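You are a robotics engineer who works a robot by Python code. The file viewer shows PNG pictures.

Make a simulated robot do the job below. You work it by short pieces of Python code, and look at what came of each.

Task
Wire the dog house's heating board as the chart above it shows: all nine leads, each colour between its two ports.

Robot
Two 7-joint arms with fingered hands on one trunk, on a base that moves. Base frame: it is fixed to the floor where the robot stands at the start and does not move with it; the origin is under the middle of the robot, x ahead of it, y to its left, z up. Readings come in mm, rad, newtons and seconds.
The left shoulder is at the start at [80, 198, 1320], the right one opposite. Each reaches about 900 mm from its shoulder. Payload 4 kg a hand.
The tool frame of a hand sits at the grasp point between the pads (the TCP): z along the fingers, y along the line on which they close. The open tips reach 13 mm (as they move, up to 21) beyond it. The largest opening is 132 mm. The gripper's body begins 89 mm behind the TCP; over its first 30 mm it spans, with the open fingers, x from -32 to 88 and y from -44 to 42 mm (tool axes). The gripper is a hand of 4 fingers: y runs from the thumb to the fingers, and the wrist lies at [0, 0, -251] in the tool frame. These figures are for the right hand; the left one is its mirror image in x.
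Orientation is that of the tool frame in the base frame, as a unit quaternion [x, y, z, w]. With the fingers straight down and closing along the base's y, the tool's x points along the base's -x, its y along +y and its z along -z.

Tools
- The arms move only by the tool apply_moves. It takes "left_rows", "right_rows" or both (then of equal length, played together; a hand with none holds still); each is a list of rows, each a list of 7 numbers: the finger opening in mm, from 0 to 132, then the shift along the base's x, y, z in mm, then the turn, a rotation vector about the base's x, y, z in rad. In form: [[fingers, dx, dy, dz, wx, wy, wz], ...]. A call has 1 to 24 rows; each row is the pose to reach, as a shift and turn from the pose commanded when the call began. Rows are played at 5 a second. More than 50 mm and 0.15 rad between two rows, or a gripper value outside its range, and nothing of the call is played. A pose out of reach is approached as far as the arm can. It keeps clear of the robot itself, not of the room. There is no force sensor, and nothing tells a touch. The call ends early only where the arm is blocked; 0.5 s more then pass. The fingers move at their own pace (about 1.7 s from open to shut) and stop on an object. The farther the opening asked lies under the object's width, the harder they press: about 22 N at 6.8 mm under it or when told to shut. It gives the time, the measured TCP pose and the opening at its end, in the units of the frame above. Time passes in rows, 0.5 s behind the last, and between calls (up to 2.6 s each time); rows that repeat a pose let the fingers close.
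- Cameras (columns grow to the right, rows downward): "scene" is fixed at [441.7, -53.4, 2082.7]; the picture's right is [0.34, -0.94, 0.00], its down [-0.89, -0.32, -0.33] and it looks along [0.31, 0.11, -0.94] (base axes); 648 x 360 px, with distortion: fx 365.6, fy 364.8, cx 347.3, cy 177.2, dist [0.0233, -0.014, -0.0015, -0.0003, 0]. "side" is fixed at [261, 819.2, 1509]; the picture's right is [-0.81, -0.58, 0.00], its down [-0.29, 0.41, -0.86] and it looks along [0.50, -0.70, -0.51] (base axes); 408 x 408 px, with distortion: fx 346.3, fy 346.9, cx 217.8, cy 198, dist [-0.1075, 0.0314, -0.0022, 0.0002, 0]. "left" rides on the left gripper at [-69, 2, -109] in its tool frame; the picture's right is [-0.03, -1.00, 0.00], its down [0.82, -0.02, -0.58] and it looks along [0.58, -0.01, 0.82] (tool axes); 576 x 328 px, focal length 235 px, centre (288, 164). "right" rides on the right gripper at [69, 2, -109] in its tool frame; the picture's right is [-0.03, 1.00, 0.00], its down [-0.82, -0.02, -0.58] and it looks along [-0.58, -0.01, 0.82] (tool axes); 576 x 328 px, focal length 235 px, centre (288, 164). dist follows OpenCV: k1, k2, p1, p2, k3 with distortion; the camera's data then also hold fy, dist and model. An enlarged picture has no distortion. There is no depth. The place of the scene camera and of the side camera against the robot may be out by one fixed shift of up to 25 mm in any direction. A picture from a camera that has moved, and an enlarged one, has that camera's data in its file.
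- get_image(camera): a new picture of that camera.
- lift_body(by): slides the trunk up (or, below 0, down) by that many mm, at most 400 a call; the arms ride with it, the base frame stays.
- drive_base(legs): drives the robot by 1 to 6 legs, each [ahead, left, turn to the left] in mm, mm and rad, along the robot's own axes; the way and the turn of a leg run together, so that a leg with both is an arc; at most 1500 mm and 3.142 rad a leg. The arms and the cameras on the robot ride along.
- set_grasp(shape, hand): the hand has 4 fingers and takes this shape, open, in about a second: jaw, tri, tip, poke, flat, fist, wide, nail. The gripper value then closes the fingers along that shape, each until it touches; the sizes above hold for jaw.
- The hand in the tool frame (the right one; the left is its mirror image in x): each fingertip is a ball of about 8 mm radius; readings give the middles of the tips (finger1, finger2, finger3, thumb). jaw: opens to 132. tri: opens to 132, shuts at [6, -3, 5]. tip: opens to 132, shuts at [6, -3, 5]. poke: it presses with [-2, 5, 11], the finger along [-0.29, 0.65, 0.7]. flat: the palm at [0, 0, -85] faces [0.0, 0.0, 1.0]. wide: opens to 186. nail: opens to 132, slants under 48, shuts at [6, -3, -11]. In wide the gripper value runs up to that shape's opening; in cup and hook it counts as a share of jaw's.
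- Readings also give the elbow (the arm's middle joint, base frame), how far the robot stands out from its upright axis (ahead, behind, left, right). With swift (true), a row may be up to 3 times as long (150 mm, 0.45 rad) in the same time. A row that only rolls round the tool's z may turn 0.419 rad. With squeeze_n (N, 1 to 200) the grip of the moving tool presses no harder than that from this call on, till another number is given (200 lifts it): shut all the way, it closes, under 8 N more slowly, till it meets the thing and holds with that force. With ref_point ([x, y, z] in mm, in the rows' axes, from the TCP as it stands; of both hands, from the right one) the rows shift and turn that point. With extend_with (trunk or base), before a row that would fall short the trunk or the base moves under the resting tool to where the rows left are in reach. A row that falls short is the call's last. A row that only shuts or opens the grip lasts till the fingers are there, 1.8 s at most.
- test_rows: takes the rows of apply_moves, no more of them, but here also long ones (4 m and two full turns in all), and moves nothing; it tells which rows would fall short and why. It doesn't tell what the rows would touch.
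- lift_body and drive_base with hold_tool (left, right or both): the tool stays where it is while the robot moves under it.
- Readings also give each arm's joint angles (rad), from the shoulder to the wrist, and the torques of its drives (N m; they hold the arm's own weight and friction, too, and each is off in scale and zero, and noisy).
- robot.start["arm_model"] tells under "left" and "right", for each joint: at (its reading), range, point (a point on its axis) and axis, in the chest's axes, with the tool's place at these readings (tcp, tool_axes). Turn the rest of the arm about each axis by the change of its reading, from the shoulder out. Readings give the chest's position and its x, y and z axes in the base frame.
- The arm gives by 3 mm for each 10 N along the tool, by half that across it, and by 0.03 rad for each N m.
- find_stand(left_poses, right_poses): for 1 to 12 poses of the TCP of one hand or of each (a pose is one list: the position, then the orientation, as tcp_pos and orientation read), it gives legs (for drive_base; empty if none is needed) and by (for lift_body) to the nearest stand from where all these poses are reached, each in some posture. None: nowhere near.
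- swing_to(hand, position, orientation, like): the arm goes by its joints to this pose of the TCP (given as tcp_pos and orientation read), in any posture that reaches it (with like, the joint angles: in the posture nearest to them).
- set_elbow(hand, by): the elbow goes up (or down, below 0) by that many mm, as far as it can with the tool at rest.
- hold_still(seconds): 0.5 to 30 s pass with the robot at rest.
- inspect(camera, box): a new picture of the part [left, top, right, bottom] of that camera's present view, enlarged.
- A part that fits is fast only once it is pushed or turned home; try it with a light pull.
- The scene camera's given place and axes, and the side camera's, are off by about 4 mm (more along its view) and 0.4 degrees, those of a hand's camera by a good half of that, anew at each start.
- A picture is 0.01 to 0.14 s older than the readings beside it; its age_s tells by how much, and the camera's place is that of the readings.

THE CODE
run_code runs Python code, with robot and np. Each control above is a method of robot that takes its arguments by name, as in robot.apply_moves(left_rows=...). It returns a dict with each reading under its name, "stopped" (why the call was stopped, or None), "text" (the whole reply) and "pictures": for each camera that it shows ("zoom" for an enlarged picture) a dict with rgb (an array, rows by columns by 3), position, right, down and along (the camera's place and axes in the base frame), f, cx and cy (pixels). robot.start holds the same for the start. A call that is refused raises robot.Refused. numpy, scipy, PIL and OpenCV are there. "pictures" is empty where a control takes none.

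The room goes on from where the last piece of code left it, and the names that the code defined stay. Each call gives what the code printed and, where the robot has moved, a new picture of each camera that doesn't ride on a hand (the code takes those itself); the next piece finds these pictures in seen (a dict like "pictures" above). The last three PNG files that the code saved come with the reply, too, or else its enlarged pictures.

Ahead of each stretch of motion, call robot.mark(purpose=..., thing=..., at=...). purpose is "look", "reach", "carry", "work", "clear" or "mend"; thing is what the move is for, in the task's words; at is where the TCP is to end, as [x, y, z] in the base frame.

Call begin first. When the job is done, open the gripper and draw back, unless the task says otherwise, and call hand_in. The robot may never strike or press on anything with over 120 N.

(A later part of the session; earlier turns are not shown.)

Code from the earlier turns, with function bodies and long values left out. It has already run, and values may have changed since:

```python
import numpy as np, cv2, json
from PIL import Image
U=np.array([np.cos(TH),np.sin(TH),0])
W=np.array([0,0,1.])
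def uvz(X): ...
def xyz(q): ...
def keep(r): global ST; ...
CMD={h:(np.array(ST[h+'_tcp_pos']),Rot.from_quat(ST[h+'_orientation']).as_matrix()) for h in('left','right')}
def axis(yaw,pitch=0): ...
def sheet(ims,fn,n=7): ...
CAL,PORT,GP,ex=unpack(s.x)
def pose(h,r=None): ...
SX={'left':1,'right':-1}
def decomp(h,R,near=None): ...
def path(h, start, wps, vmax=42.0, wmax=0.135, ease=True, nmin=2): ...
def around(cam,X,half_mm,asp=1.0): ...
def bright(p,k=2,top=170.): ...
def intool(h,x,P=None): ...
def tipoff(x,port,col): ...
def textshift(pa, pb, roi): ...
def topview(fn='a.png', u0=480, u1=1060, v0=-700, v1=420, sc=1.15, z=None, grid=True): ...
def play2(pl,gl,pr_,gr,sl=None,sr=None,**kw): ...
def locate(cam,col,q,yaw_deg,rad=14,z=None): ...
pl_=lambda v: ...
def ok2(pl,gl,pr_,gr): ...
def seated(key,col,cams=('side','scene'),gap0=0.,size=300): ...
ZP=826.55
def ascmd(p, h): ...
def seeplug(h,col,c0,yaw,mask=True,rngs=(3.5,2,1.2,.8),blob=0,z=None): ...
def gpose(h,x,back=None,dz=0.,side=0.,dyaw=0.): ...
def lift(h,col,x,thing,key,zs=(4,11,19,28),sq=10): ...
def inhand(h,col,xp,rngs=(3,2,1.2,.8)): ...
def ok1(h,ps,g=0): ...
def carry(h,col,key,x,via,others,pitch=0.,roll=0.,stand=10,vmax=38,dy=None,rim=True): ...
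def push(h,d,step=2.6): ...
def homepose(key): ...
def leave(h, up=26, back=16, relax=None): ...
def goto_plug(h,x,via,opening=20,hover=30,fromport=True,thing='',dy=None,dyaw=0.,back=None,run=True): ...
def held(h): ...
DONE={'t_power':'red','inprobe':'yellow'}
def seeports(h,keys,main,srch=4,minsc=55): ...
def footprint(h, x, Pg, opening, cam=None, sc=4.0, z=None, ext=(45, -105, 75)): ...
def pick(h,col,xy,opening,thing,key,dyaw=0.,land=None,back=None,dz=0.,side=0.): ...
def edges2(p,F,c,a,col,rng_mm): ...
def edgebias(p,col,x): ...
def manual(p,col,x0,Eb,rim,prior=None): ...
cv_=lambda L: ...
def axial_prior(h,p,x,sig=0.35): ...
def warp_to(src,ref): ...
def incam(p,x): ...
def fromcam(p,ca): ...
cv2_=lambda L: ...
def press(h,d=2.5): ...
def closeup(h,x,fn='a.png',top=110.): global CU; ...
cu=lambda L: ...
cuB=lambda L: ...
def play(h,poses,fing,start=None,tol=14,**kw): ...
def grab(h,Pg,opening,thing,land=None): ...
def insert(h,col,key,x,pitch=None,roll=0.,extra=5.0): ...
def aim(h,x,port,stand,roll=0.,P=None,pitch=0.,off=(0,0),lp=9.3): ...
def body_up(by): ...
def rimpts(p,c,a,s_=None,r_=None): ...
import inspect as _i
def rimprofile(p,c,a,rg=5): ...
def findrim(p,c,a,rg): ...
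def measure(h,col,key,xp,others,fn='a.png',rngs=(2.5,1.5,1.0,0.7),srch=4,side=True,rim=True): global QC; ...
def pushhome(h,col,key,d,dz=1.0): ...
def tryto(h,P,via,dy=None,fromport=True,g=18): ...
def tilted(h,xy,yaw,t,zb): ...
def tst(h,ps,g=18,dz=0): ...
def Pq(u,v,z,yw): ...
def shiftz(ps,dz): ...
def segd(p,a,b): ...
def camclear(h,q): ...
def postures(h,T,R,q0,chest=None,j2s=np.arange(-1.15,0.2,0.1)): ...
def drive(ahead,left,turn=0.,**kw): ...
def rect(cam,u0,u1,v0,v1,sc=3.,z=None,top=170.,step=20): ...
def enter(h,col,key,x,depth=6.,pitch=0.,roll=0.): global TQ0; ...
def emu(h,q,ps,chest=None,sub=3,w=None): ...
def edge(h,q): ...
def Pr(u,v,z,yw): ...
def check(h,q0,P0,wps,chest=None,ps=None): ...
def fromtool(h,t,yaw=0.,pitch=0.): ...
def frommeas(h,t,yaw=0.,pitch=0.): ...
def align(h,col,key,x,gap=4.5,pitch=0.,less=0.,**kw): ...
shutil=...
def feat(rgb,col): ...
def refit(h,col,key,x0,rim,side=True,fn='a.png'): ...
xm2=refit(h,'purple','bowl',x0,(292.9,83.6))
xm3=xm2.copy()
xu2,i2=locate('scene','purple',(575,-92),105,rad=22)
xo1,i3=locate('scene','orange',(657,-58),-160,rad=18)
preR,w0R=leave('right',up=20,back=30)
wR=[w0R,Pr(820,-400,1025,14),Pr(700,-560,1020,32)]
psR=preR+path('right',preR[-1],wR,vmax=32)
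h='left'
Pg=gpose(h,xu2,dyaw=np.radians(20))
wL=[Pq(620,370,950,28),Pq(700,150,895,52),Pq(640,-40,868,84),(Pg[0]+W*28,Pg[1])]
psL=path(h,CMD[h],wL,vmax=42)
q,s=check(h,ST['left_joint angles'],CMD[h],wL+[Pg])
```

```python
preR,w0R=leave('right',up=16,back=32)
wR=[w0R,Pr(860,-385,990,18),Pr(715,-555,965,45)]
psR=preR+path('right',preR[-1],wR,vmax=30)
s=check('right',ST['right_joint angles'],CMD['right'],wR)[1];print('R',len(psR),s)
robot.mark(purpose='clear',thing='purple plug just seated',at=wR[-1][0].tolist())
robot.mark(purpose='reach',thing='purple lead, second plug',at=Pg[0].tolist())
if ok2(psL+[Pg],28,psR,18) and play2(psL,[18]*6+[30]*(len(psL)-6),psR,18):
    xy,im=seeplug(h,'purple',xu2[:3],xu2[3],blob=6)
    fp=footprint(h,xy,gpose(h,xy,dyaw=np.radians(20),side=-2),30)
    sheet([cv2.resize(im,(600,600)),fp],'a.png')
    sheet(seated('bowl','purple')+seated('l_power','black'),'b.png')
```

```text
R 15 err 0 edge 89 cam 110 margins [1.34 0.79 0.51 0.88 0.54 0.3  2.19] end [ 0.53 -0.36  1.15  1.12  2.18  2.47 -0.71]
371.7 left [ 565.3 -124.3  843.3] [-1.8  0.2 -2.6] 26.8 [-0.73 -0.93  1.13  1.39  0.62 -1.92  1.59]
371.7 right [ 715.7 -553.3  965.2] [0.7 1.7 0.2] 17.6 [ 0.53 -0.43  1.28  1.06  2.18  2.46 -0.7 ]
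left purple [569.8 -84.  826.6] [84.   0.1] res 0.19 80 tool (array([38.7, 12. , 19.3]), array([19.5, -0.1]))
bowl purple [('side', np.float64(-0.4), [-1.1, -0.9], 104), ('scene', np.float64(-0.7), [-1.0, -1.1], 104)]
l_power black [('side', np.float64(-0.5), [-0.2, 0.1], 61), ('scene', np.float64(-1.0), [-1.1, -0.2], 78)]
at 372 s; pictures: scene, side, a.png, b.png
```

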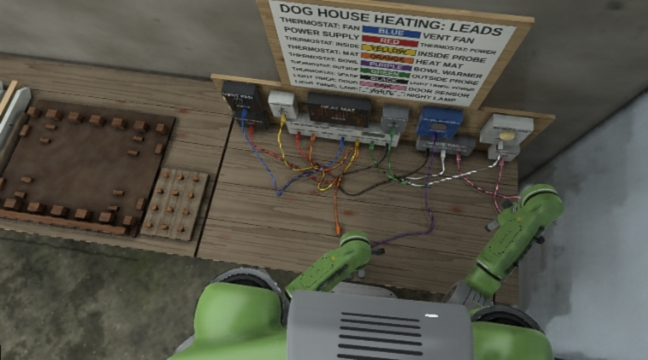

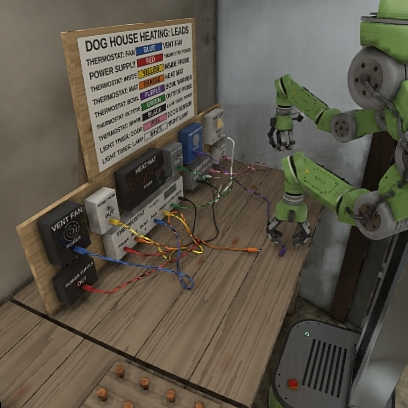

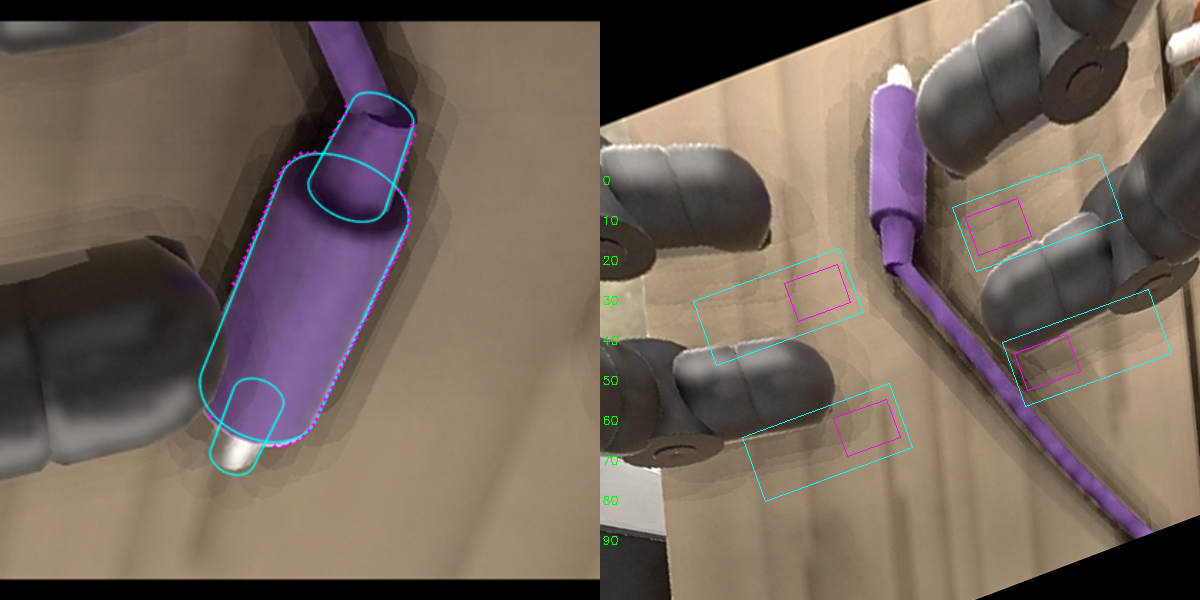

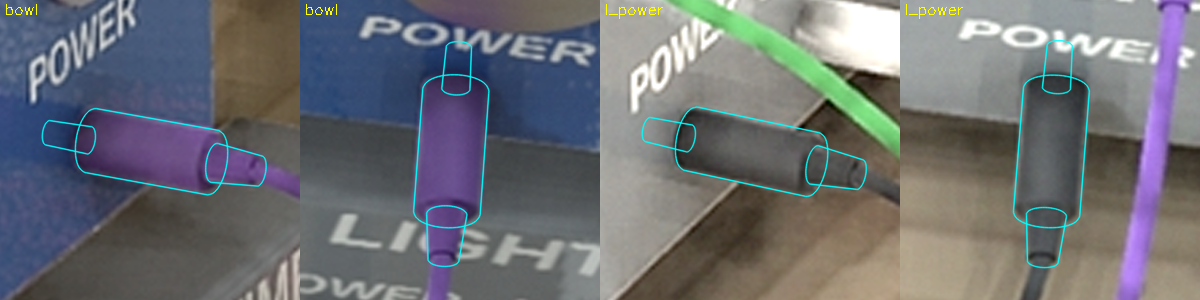

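```python
print(ST['left_fingertips'],uvz(pose(h)[0]-CMD[h][0]),uvz(ST['chest position']))
xy,im=seeplug(h,'purple',xy[:3],xy[3],z=ZP+2.3);xy[2]=ZP
x=pick(h,'purple',xy,33,'purple lead, second plug','t_bowl',dyaw=21,back=20,side=-3.5,dz=0.6)
```

```text
[[-17.7, 22.5, -11.7], [17.5, 23.1, -10.5], [18.0, -22.7, -10.1], [-17.5, -23.2, -10.0]] [-1.83764233  0.16092092 -2.6       ] [ 308.10168    -164.46253306 1386.7       ]
left purple [570.2 -85.7 828.9] [83.6  0. ] res 0.08 80 tool (array([37., 12., 17.]), array([19.9, -0. ]))
t 374.1 left [ 576.3 -120.9  817.9] err [ 0.3  2.5 -0.6] [0.2 0.1 0.1] grip 5.4 q [-0.7  -0.86  1.06  1.32  0.58 -1.85  1.54] chest [ 308. -165. 1387.]
[[-18.7, 7.7, -10.7], [18.3, 9.2, -10.1], [17.3, -10.0, -10.2], [-17.5, -12.1, -10.6]]
left purple [565.7 -84.1 826.6] [103.9   0. ] res 0.13 62 tool (array([40.6, -0. , -8.1]), array([ 0.7, -0. ]))
t 376.2 left [ 575.4 -123.5  844.5] err [-0.6 -0.1 -2. ] [0.2 0.  0.1] grip 0.0 q [-0.7  -0.92  1.14  1.36  0.62 -1.93  1.58] chest [ 308. -165. 1387.]
[[-18.1, 3.9, -10.0], [17.2, 8.0, -11.1], [17.7, -9.1, -11.1], [-19.4, -9.3, -10.1]]
in hand (array([40.4, -0. , -6.2]), array([0.3, 1.4])) [104.3  -1.4] 59
at 376 s; pictures: scene, side, b.png, a.png
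```

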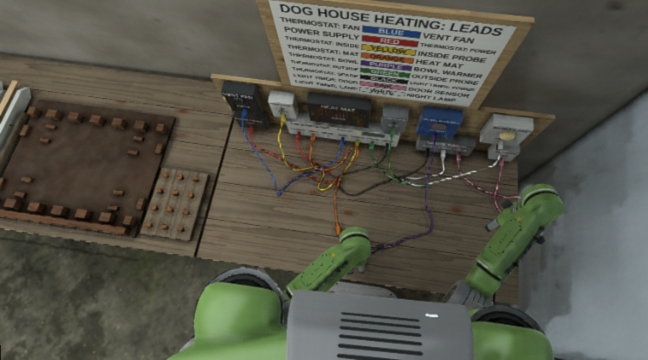

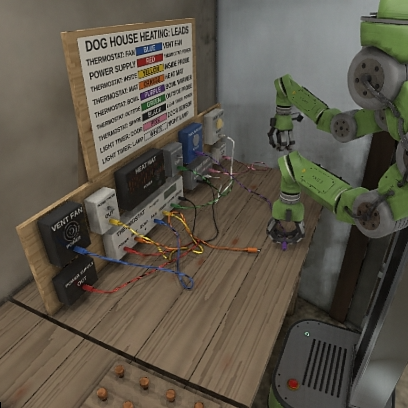

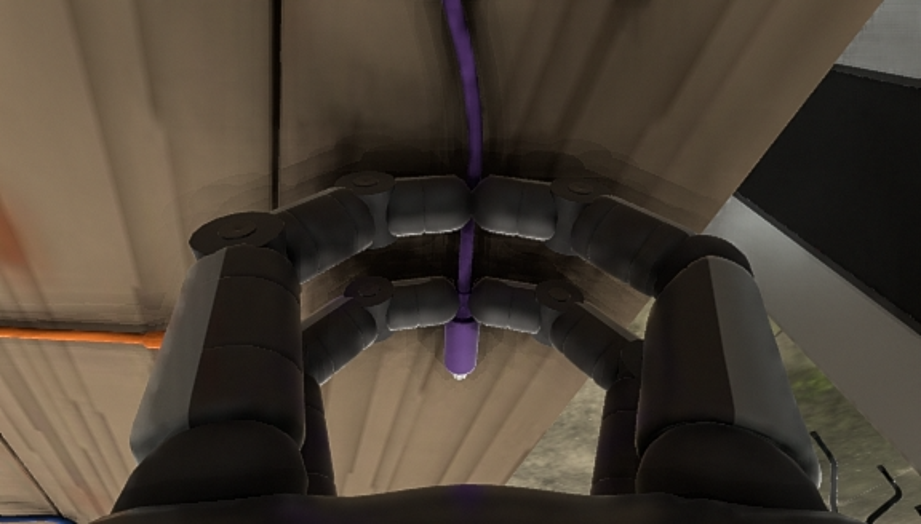

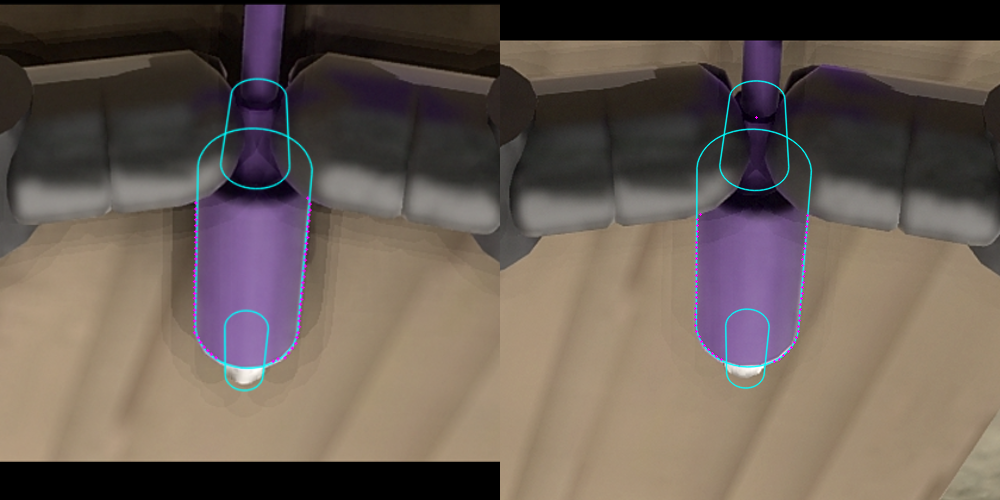

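```python
via=[(690,-125,890,72),(805,-45,905,30),(882,23,886,3)]
print(check(h,ST['left_joint angles'],CMD[h],[Pq(*v_) for v_ in via]+[Pq(912,27,860,0),Pq(942,27,860,0)])[1])
xm=carry(h,'purple','t_bowl',x,via,['t_bowl'],pitch=np.radians(-0.5),vmax=34)
```

```text
err 0 edge 135 cam 130 margins [1.19 0.26 0.49 0.54 2.06 0.62 1.47] end [-0.01  0.65  0.26  0.57  0.55 -1.78 -1.01]
t 380.6 left [913.   26.4 856.5] err [-1.2  0.4 -2.1] [ 0.4 -0.2 -0. ] grip 0.0 q [-0.01  0.38  0.47  0.72  0.6  -1.9  -0.95] chest [ 311. -164. 1380.]
[[-18.1, 3.9, -10.0], [17.2, 8.0, -11.1], [17.9, -8.9, -12.1], [-19.4, -9.3, -10.1]]
  t_bowl 145 [ 0.2 -0.2]; cam [ 0.1 -0.1  0.1] [-0.01 -0.01 -0.01] 0.0
plug [949.9  26.4 863.6] [-1.  -4.8] tool (array([35.7, -0.5, -4.4]), array([1. , 5.7])) tip [-14.8    0.2   -3.69]
both [949.7  26.4 863.7] [-0.8 -5. ] tool (array([35.6, -0.4, -4.5]), array([0.9, 5.9])) tip [-14.94   0.25  -3.65] 15
at 381 s; pictures: scene, side, a.png
```

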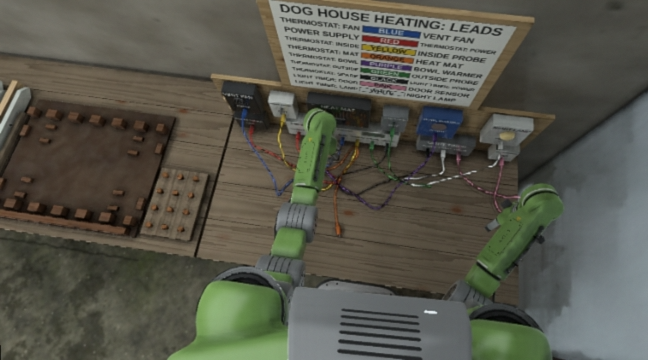

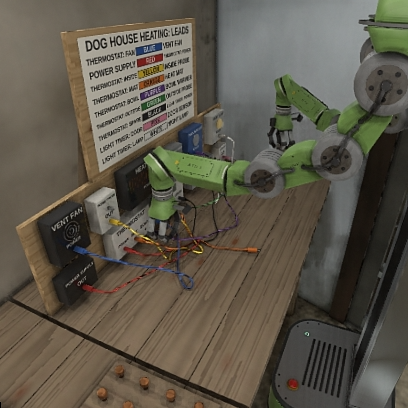

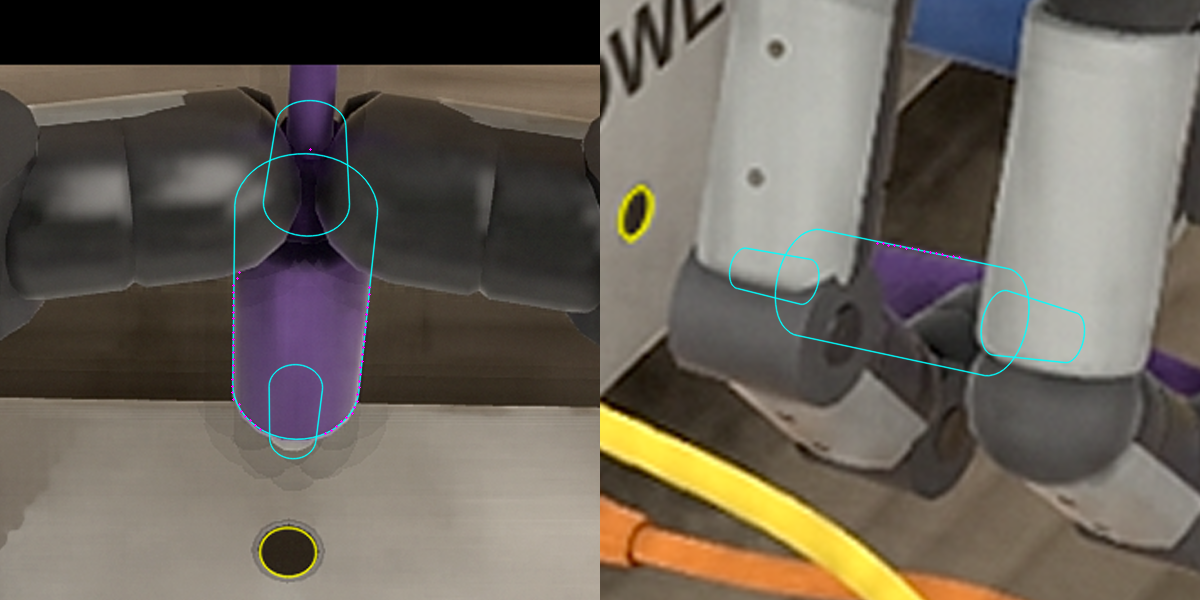

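```python
xm2=align(h,'purple','t_bowl',xm,pitch=np.radians(-1.2),rngs=(2,1.2,.8,.6))
t=tipoff(xm2,PORT['t_bowl'],'purple')
if np.abs(t[1:]).max()<1.4 and abs(xm2[4])<0.06:print(insert(h,'purple','t_bowl',xm2,pitch=np.radians(-1.2),extra=5.5))
```

```text
t 381.8 left [924.8  25.6 856.8] err [-0.2  0.5 -1.7] [ 0.  -0.2  0. ] grip 0.0 q [-0.01  0.36  0.47  0.76  0.57 -1.82 -0.98] chest [ 311. -164. 1380.]
  t_bowl 71 [0.8 1.9]; cam [-0.7 -0.7 -1. ] [-0.04  0.13 -0.06] 0.1
plug [961.6  26.3 864. ] [-0.6 -0.9] tool (array([36.9, -0.8, -2.6]), array([1.1, 5.5])) tip [-3.03  0.25 -1.64]
both [959.2  26.2 865.8] [-0.2 -2.1] tool (array([34.7, -0.7, -4.6]), array([0.7, 6.8])) tip [-5.4   0.3  -0.38] 16
t 382.9 left [930.5  26.5 854.5] err [-3.   1.6 -3.4] [-0.2 -0.  -0. ] grip 0.0 q [-0.01  0.39  0.44  0.75  0.56 -1.78 -1.  ] chest [ 309. -165. 1381.]
[[-18.1, 3.9, -10.0], [17.5, 7.1, -11.6], [17.9, -8.9, -12.1], [-19.4, -9.3, -10.1]] force [ 5.9  0.4 -1.3]
resistance at entry
 cam [0. 0. 0.] [0. 0. 0.] None
plug [969.   26.7 864.6] [-0.7  0.3] tool (array([36. , -1.4, -3.2]), array([1.2, 5.3])) tip [ 4.43  0.56 -0.61]
both [967.2  26.6 866. ] [-0.6 -0.6] tool (array([34.2, -1.4, -4.8]), array([1.1, 6.3])) tip [2.56 0.54 0.39] 17
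False
at 383 s; pictures: scene, side, b.png, a.png
```

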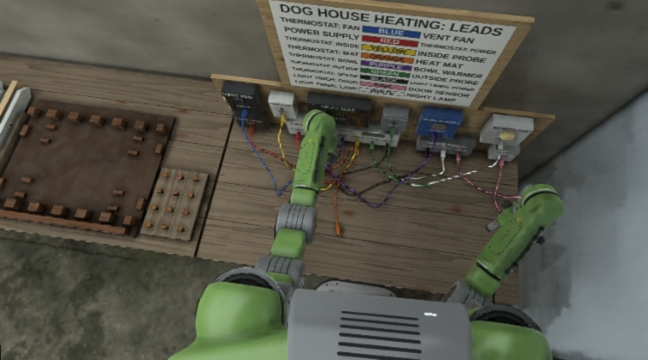

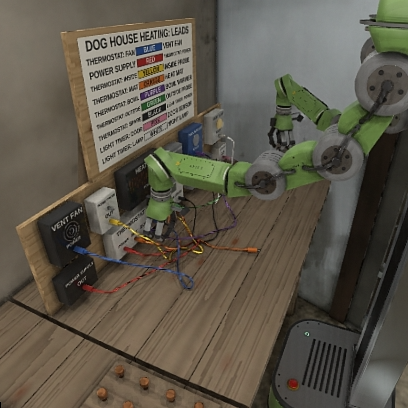

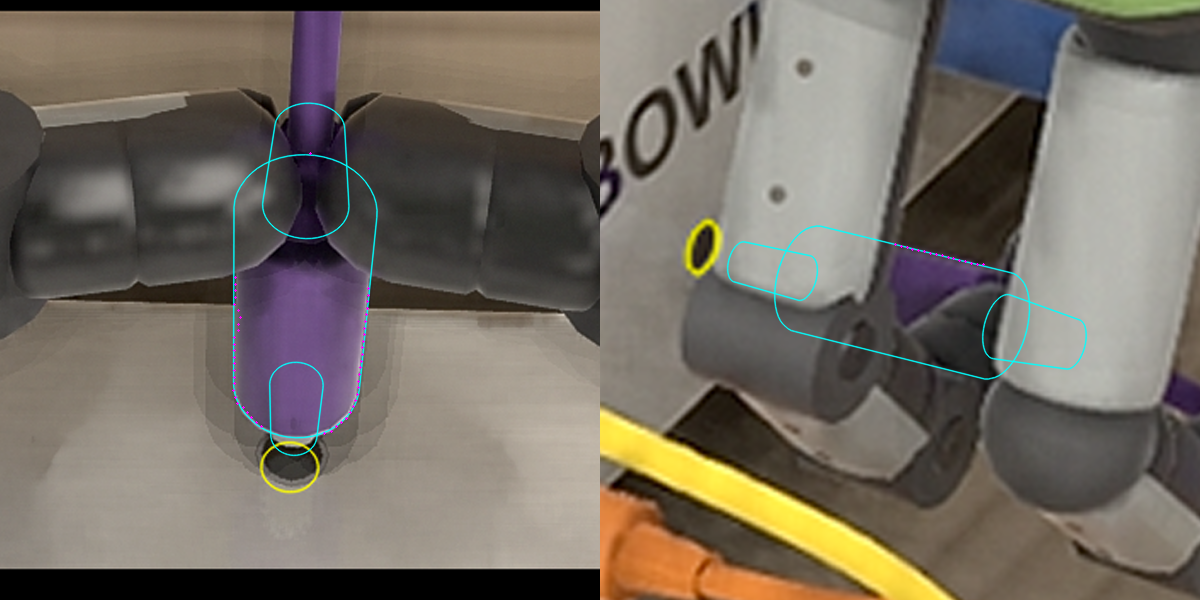

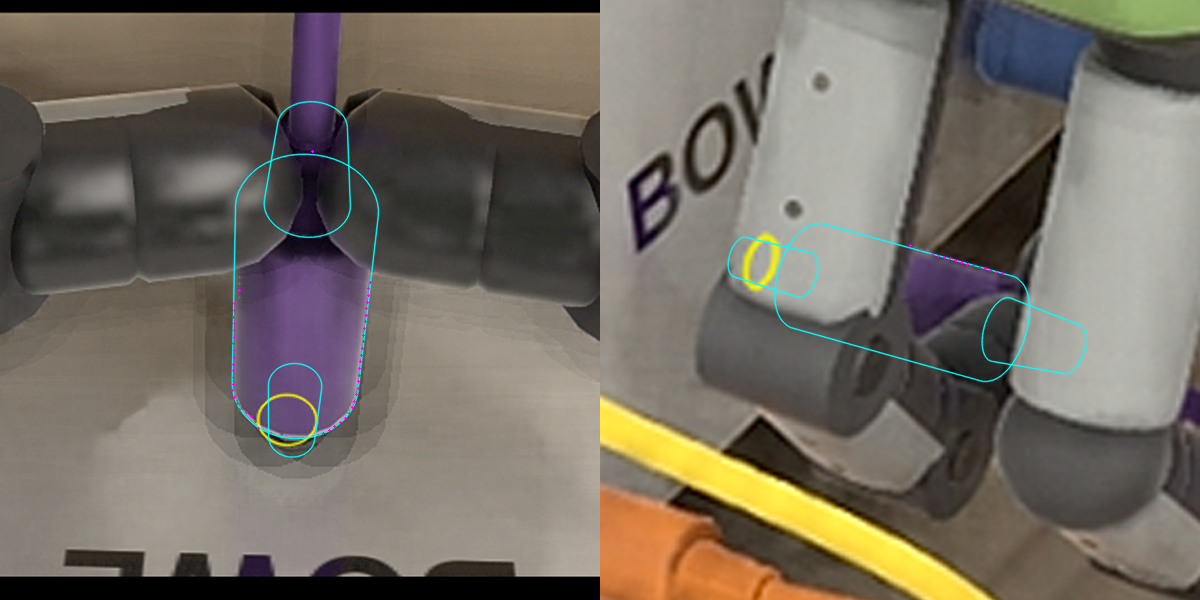

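```python
pushhome(h,'purple','t_bowl',10.5,dz=0.6)
p=around('side',xyz([800,-30,845]),170);Image.fromarray(cv2.resize(bright(p,1,170.),None,fx=2.6,fy=2.6,interpolation=cv2.INTER_CUBIC)).save('b.png')
```

```text
t 384.3 left [938.2  26.1 855.2] err [-5.9  1.2 -4.3] [-0.2  0.1 -0.1] grip 0.0 q [-0.01  0.44  0.41  0.7   0.55 -1.76 -1.01] chest [ 308. -164. 1381.]
force [12.6  1.3 -0.1] [[-18.1, 3.9, -10.0], [17.5, 7.1, -11.6], [17.9, -8.9, -12.1], [-19.4, -9.3, -10.1]]
at 384 s; pictures: scene, side, a.png, b.png
```

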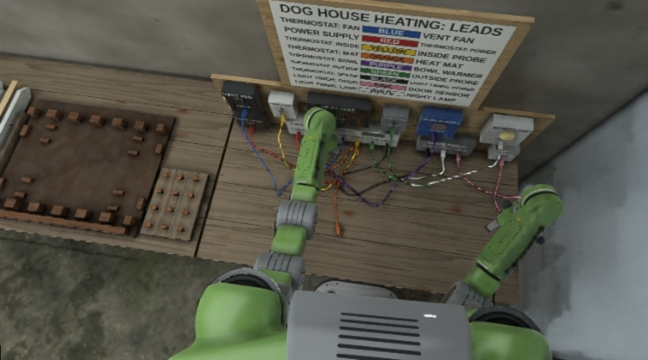

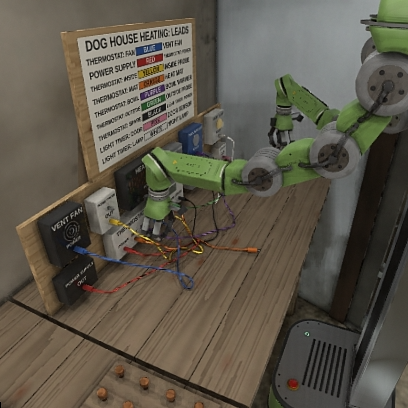

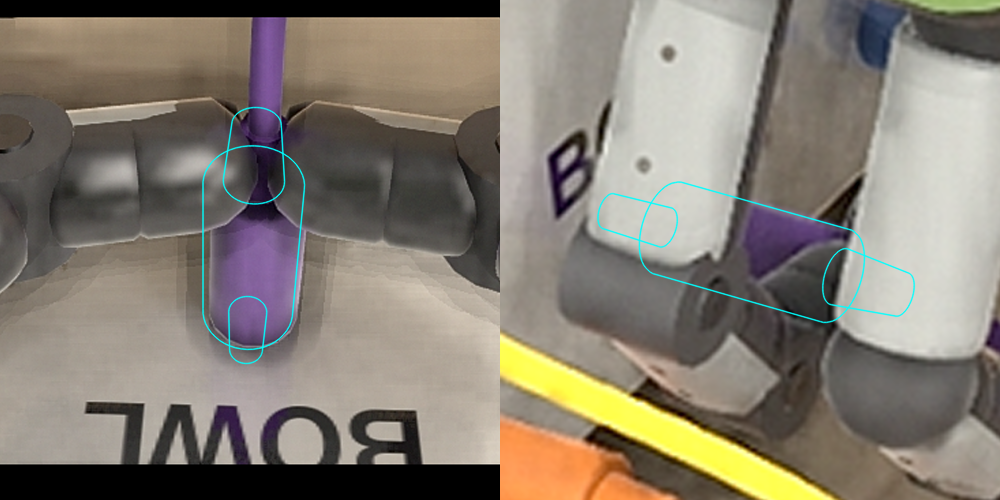

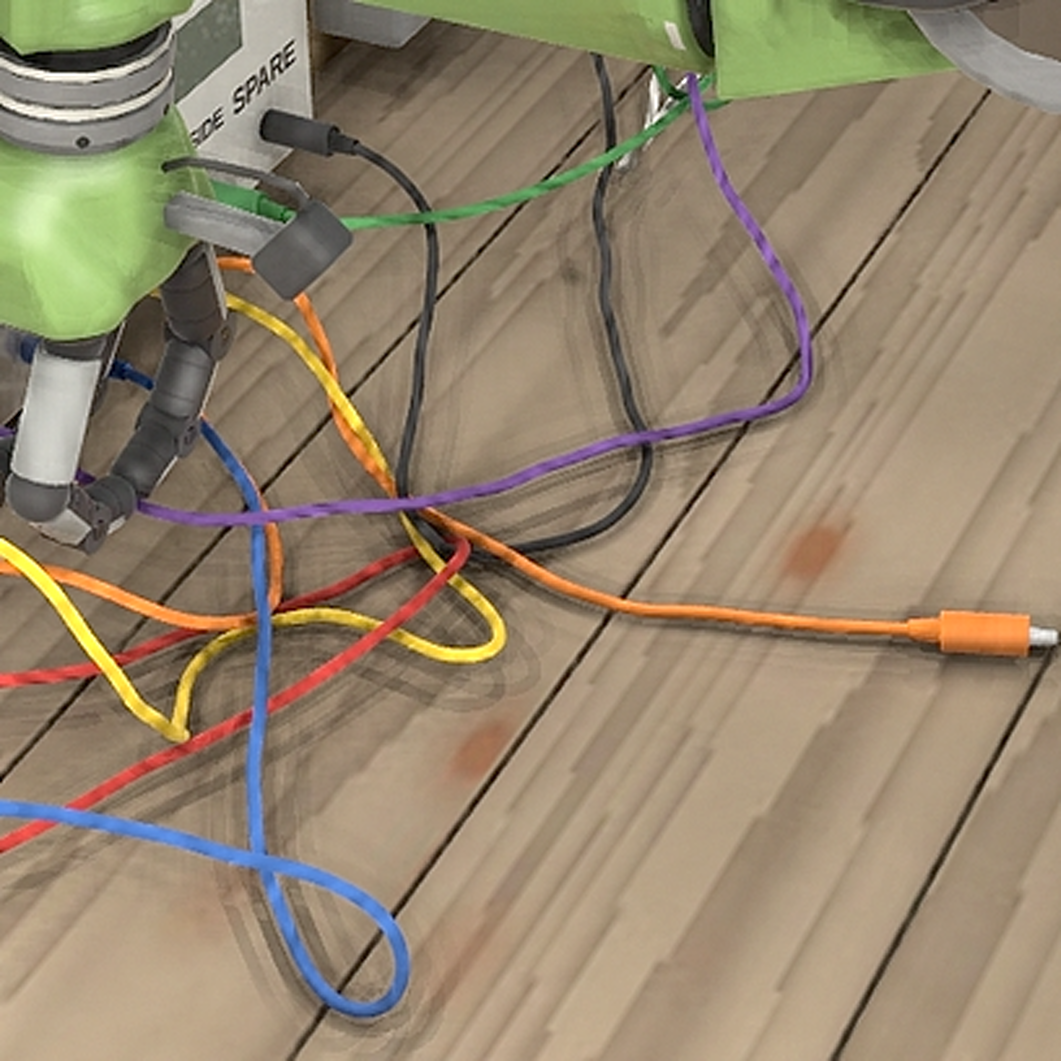

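```python
pa,pb=press(h,2.5)
sheet([bright(pa,1,160.),bright(pb,1,160.)],'b.png')
xo1,i3=locate('side','orange',(657,-58),-160,rad=18)
for yw,vias in((-150,[(840,10,905,-35),(750,-25,880,-105)]),(-156,[(840,10,905,-35),(750,-25,880,-105)]),(-161,[(840,10,905,-35),(750,-25,880,-105)])):
    Pg=gpose(h,xo1,dyaw=np.radians(yw)-xo1[3]);wp=[Pq(*v_) for v_ in vias]+[(Pg[0]+W*27,Pg[1]),Pg]
    print(yw,check(h,ST['left_joint angles'],CMD[h],wp)[1],tryto(h,Pg,vias)[:160])
```

```text
t 384.7 left [938.4  26.1 854.7] err [-8.2  1.2 -4.8] [-0.2  0.2 -0.1] grip 0.0 q [-0.01  0.46  0.4   0.69  0.54 -1.75 -1.01] chest [ 306. -164. 1379.]
[[-18.1, 3.9, -10.0], [17.5, 7.1, -11.6], [17.9, -8.9, -12.1], [-19.4, -9.3, -10.1]] force [17.2  0.7 -0.4]
panel moved mm -0.5 (np.int64(1), np.int64(2), np.float32(0.9907645))
side orange [656.2 -59.2 826.4] -161.3 rms 0.12 111
-150 err 22 edge 122 cam 129 margins [1.59 0.83 0.11 0.46 1.94 0.45 0.  ] end [-0.27  0.12 -0.35  2.06  0.88 -2.37 -3.  ] left hand would fall short: row 24 (row 24: joint 7 at its end (1 is at the shoulder); short by 29.0 mm and 0.035 rad; another posture of the arm reaches the la
-156 err 36 edge 127 cam 129 margins [1.58 0.85 0.39 0.58 1.87 0.34 0.  ] end [-0.29 -0.01 -0.06  1.94  0.96 -2.49 -3.  ] left hand would fall short: row 22, 23, 24 (row 22: joint 7 at its end (1 is at the shoulder); short by 4.0 mm and 0.052 rad; another posture of the arm reaches
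-161 err 47 edge 126 cam 129 margins [1.57 0.85 0.41 0.58 1.79 0.25 0.  ] end [-0.3  -0.   -0.04  1.95  1.04 -2.59 -3.  ] left hand would fall short: row 22, 23, 24 (row 22: joint 7 at its end (1 is at the shoulder); short by 9.0 mm and 0.14 rad; another posture of the arm reaches
at 385 s; pictures: scene, side, b.png
```

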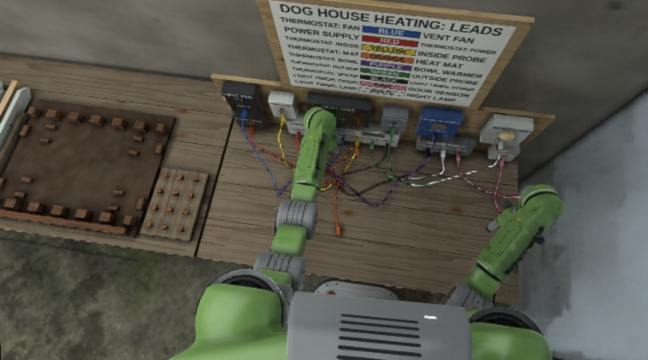

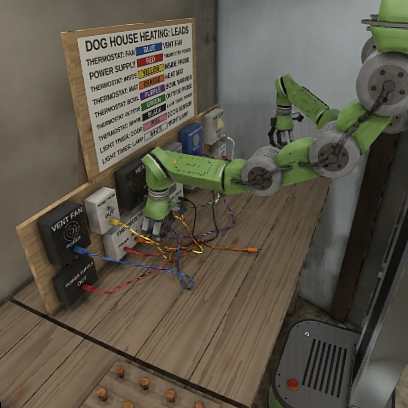

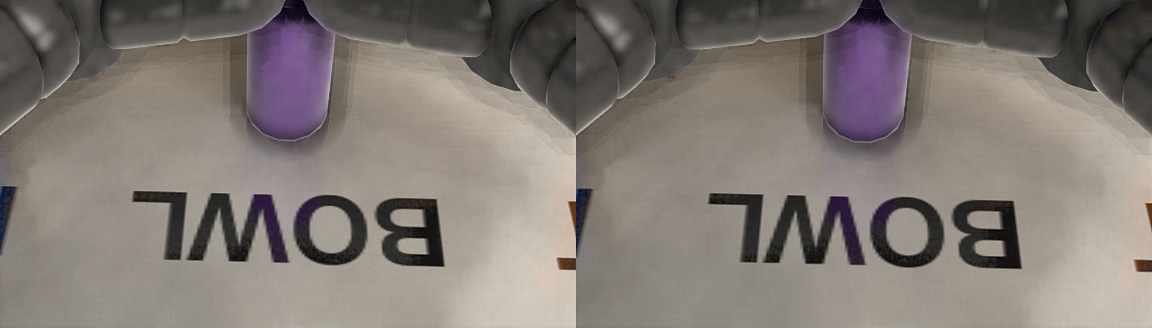

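```python
DONE['t_bowl']='purple'
xo=xo1.copy();xo[3]+=2*np.pi
via=[(850,12,905,48),(755,-28,880,135)]
Pg=gpose(h,xo,dyaw=np.radians(-4))
q,s=check(h,ST['left_joint angles'],CMD[h],[Pq(*v_) for v_ in via]+[(Pg[0]+W*28,Pg[1]),Pg]);print(s)
print(check(h,q,Pg,[(Pg[0]+W*28,Pg[1]),Pq(720,-45,895,160),Pq(790,-35,950,95),Pq(860,-20,978,30),Pq(912,-16,980,0),Pq(940,-16,980,0)])[1])
if goto_plug(h,xo,via,opening=20,hover=28,thing='orange lead, second plug',dyaw=np.radians(-4)):
    xy,im=seeplug(h,'orange',xo[:3],xo[3],blob=6,z=ZP-uvz(pose(h)[0]-CMD[h][0])[2]*0.7);xy[2]=ZP
    fp=footprint(h,xy,gpose(h,xy,dyaw=np.radians(-4)),20)
    sheet([cv2.resize(im,(600,600)),fp],'a.png')
    sheet(seated('t_bowl','purple')+seated('t_mat','orange')+seated('t_fan','blue'),'b.png')
```

```text
err 0 edge 139 cam 139 margins [1.61 0.42 0.3  0.65 2.09 0.68 0.32] end [-0.26 -0.68  1.26  0.91  0.56 -1.8   2.65]
err 0 edge 129 cam 114 margins [1.61 0.41 0.27 0.71 1.9  0.39 0.32] end [-0.09  0.55  0.53  0.74  0.84 -2.3  -0.64]
t 391.5 left [691.9 -47.7 844.2] err [-0.6  0.5 -1.7] [ 0.2  0.2 -0.1] grip 19.3 q [-0.26 -0.76  1.38  0.92  0.6  -1.88  2.68] chest [ 308. -165. 1375.]
left orange [654.2 -51.9 827.7] [2.031e+02 1.000e-01] res 0.32 49 tool (array([38.1,  6.2, 18.2]), array([-8.4, -0.1]))
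t_bowl purple [('side', np.float64(-0.3), [-0.3, 0.4], 104), ('scene', np.float64(-0.4), [-0.0, -1.5], 105)]
t_mat orange [('side', np.float64(-0.3), [-1.3, 0.1], 103), ('scene', np.float64(-0.3), [-0.2, -0.9], 106)]
t_fan blue [('side', np.float64(-0.2), [-1.2, 0.6], 104), ('scene', np.float64(-0.2), [-0.5, -2.1], 104)]
at 391 s; pictures: scene, side, a.png, b.png
```

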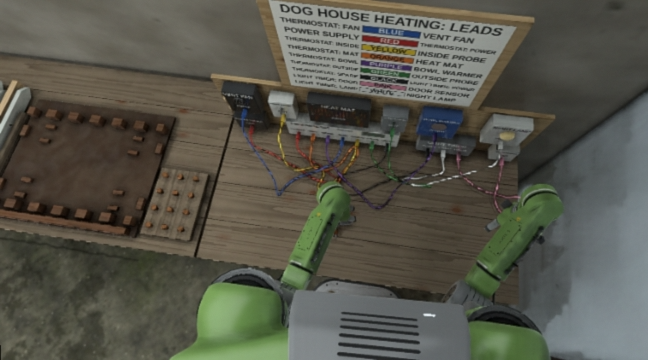

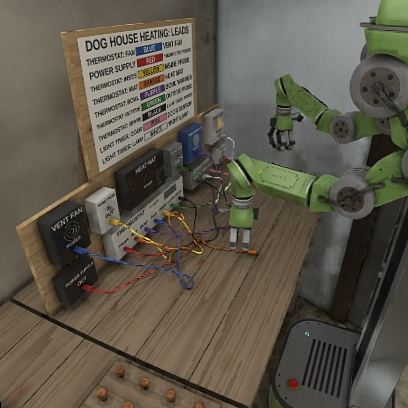

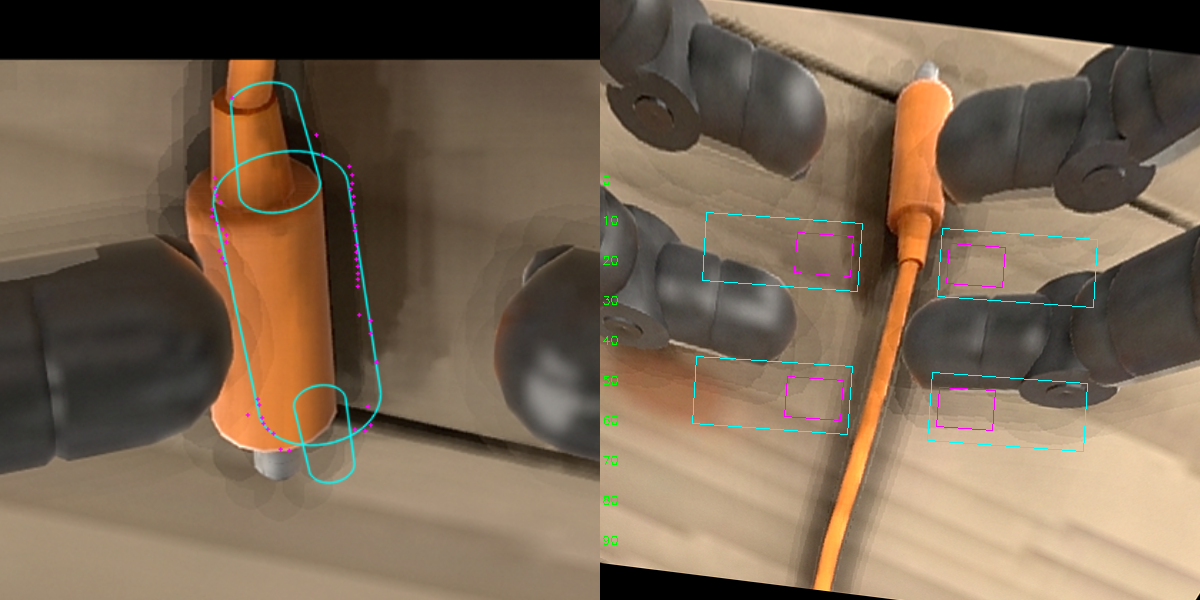

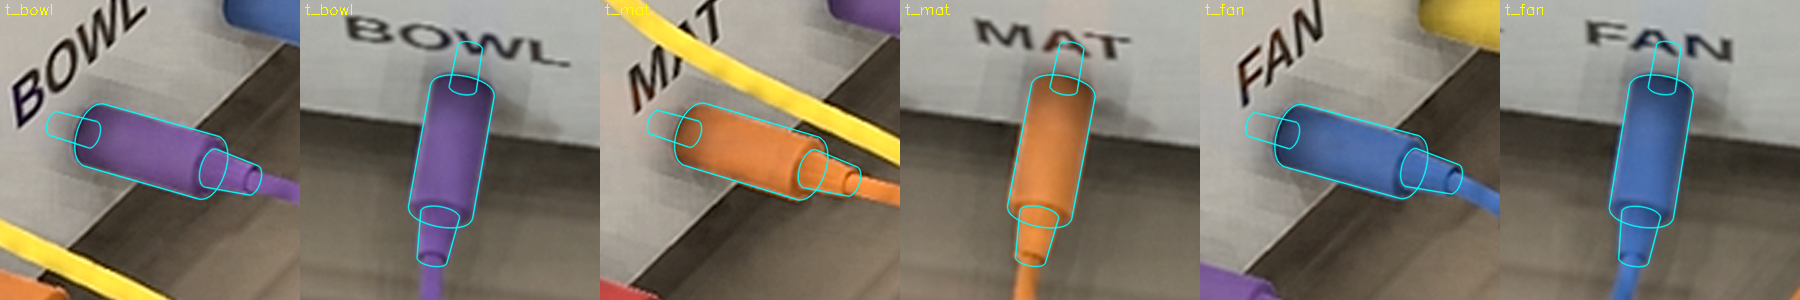

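```python
c0=xy[:3]-np.cross(W,axis(xy[3]))*4.3
xy,im=seeplug(h,'orange',c0,xy[3]-np.radians(6),z=ZP+1.2,rngs=(3,2,1.2,.8));xy[2]=ZP
fp=footprint(h,xy,gpose(h,xy,dyaw=np.radians(-3)),20)
sheet([cv2.resize(im,(600,600)),fp],'a.png')
xs_,_=locate('side','orange',uvz(xy[:3])[:2],np.degrees(xy[3]),rad=12)
```

```text
left orange [652.6 -48.6 827.8] [198.6   0.2] res 0.16 73 tool (array([38.8,  9.8, 18.1]), array([-3.9, -0.2]))
side orange [654.1 -47.5 826.4] 198.6 rms 0.11 94
at 391 s; pictures: a.png
```

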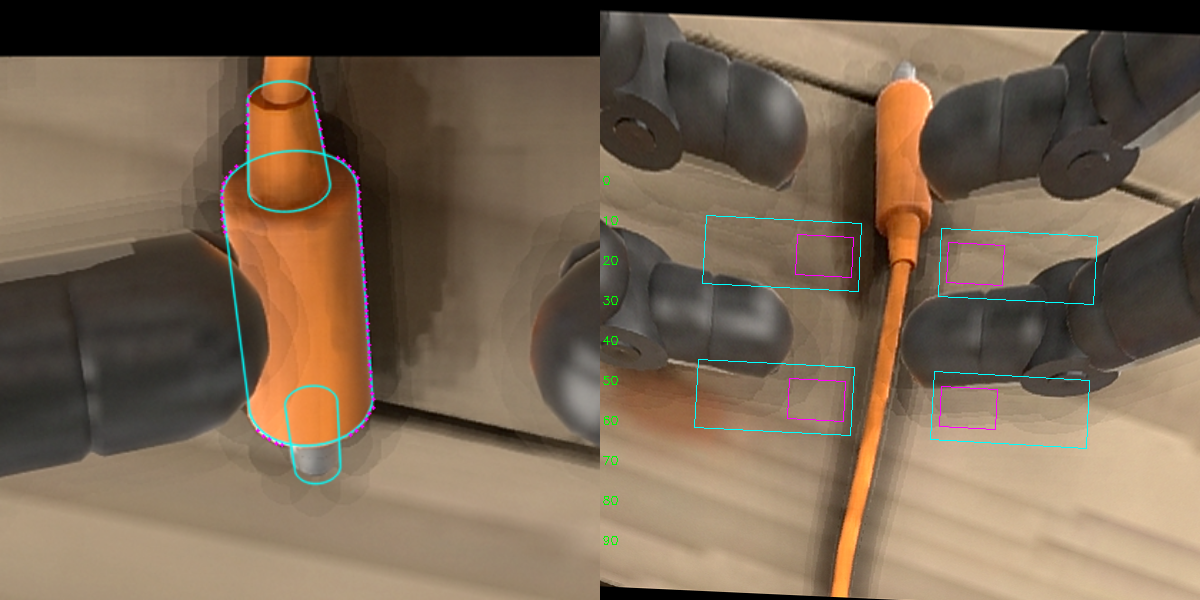

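```python
x=pick(h,'orange',xy,20,'orange lead, second plug','mat',dyaw=-5,back=19.5,dz=0.5)
if x is not None:
    shutil.copy('a.png','c.png');t=intool(h,x,CMD[h])
    if abs(t[1][1])<7 and abs(t[1][0])<6 and abs(t[0][0]-39)<4:
        via=[(725,-36,893,158),(792,-30,945,95),(855,-20,974,32)]
        xm=carry(h,'orange','mat',x,via,['mat'],pitch=np.radians(-0.5),vmax=32)
        p=around('side',xyz([880,-20,890]),140);Image.fromarray(cv2.resize(bright(p,1,170.),None,fx=2.4,fy=2.4,interpolation=cv2.INTER_CUBIC)).save('b.png')
```

```text
t 393.9 left [688.1 -38.6 817.5] err [-0.4 -0.4 -0.9] [-0.   0.1 -0.2] grip 1.6 q [-0.23 -0.74  1.32  0.92  0.56 -1.8   2.6 ] chest [ 308. -165. 1376.]
[[-17.8, 7.8, -8.7], [17.9, 12.8, -9.9], [17.7, -13.2, -10.8], [-19.1, -9.6, -9.9]]
left orange [651.4 -46.  826.6] [189.6   0. ] res 0.08 73 tool (array([37.9,  1.1, -8.2]), array([ 4., -0.]))
NOT HELD
at 394 s; pictures: scene, side, b.png, a.png
```

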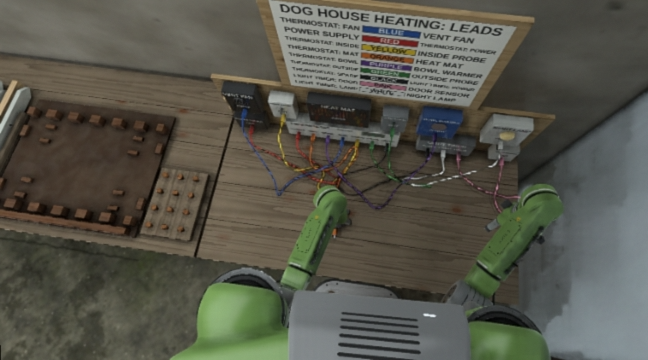

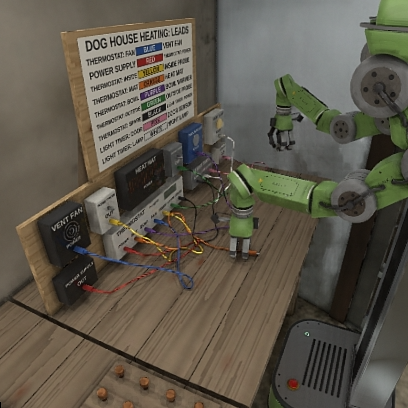

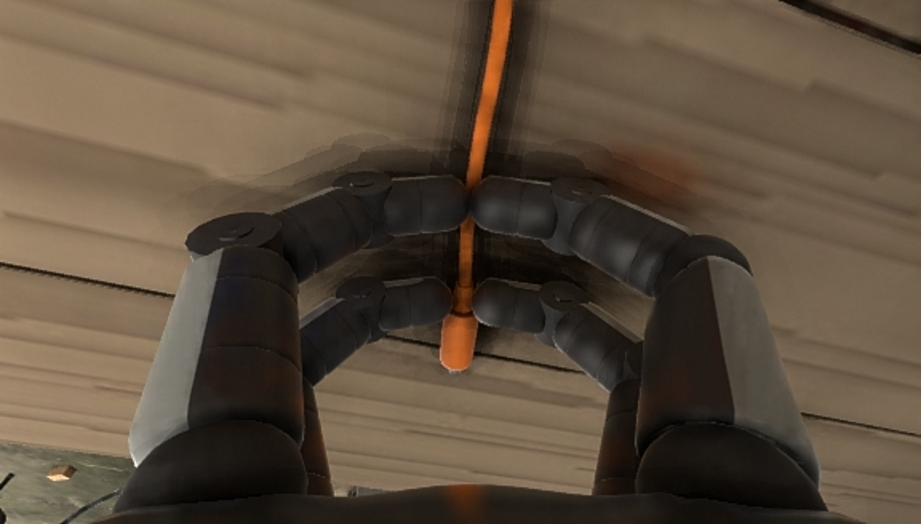

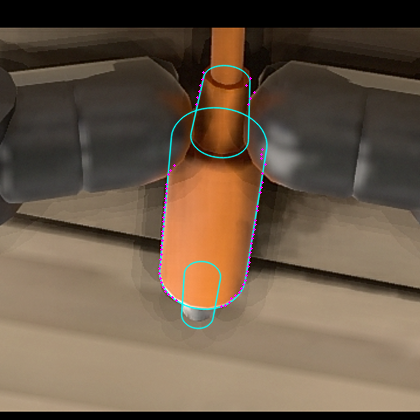

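```python
T0,R0=CMD[h];bk=-R0[:,0]*SX[h]
robot.mark(purpose='reach',thing='orange lead, second plug',at=(T0+bk*1.5).tolist())
play(h,[(T0+bk*1.0+W*0.8,R0),(T0+bk*1.5+W*1.2,R0)],0,start=CMD[h],squeeze_n=10);print(ST[h+'_fingertips'],held(h))
c0=CMD[h][0]+CMD[h][1]@[39,0,0]
x,im=seeplug(h,'orange',c0,decomp(h,CMD[h][1])[0],rngs=(3,2,1.2,.8));sheet([cv2.resize(im,(600,600))],'a.png')
```

```text
t 394.8 left [689.8 -37.5 817.1] err [-0.2  0.3 -2.5] [ 0.1  0.3 -0.2] grip 1.7 q [-0.23 -0.74  1.31  0.91  0.56 -1.8   2.6 ] chest [ 307. -164. 1375.]
[[-18.3, 5.9, -9.7], [17.7, 9.3, -12.0], [17.8, -9.8, -12.2], [-18.4, -8.1, -11.8]] True
left orange [650.2 -47.1 826.6] [-167.9    0. ] res 0.16 56 tool (array([40.9,  0.3, -7. ]), array([ 1.5, -0. ]))
at 395 s; pictures: scene, side, a.png
```

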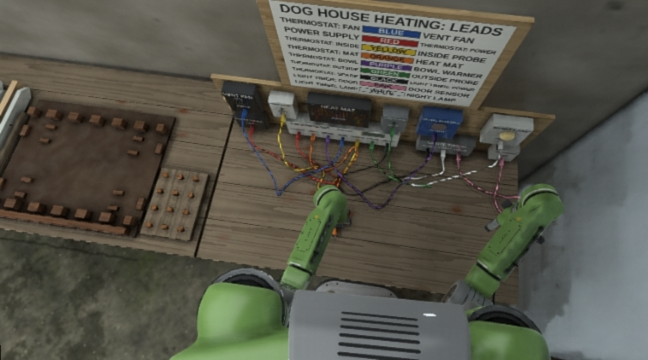

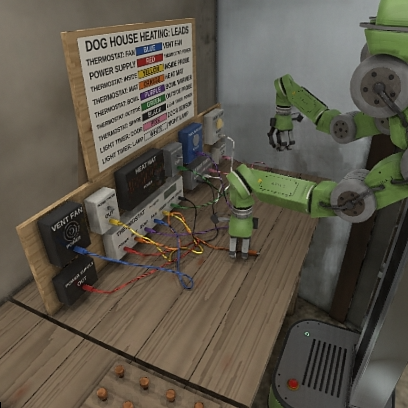

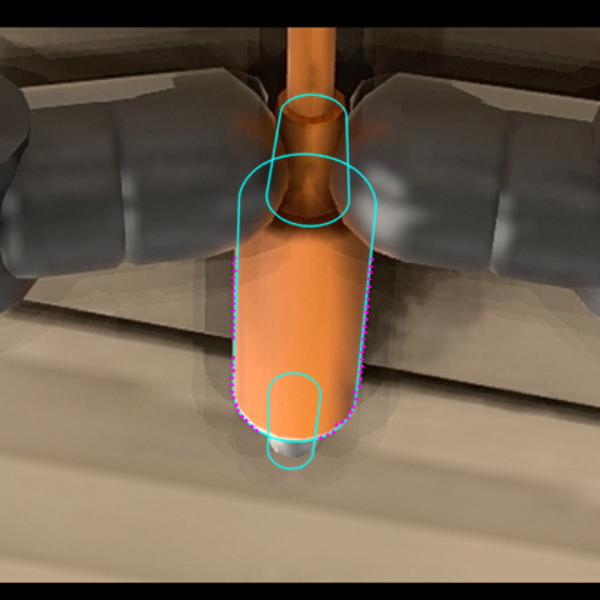

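```python
x,im=lift(h,'orange',x,'orange lead to heat mat','mat');sheet([im],'c.png');t=intool(h,x,CMD[h])
if abs(t[1][1])<7 and abs(t[1][0])<6 and abs(t[0][0]-39)<4.5:
    via=[(725,-34,893,158),(792,-30,945,95),(855,-20,974,32)]
    xm=carry(h,'orange','mat',x,via,['mat'],pitch=np.radians(-0.5),vmax=32)
    p=around('side',xyz([880,-20,890]),140);Image.fromarray(cv2.resize(bright(p,1,170.),None,fx=2.4,fy=2.4,interpolation=cv2.INTER_CUBIC)).save('b.png')
```

```text
t 396.0 left [687.9 -37.3 846.6] err [-2.1  0.5 -1. ] [ 0.1  0.3 -0.2] grip 1.7 q [-0.23 -0.79  1.4   0.94  0.6  -1.88  2.64] chest [ 308. -164. 1375.]
[[-18.0, 5.7, -9.8], [17.6, 10.4, -12.2], [18.0, -10.4, -10.3], [-18.6, -8.7, -10.4]]
in hand (array([37.4,  0.6, -8.4]), array([ 1.6, -1. ])) [-168.    1.] 63
t 403.8 left [915.8 -16.2 975.1] err [-0.9  0.4 -2.9] [-0.3 -0.4  0. ] grip 0.6 q [-0.09  0.37  0.78  0.68  0.88 -2.34 -0.58] chest [ 310. -164. 1376.]
[[-18.0, 5.7, -9.8], [18.9, 9.5, -10.2], [18.0, -10.4, -10.3], [-18.8, -8.8, -9.8]]
  mat 104 [1.3 0.6]; cam [-0.2 -1.  -0.3] [-0.06  0.04 -0.08] 0.1
plug [961.9 -16.4 981.3] [ 0.6 -6.6] tool (array([45.1,  0.8, -4.5]), array([0.8, 5.1])) tip [-2.63  0.33 -6.51]
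both [961.5 -16.4 981.8] [ 0.4 -6.5] tool (array([44.7,  0.9, -5. ]), array([1., 5.])) tip [-3.    0.22 -5.96] 11
at 404 s; pictures: scene, side, c.png, a.png, b.png
```

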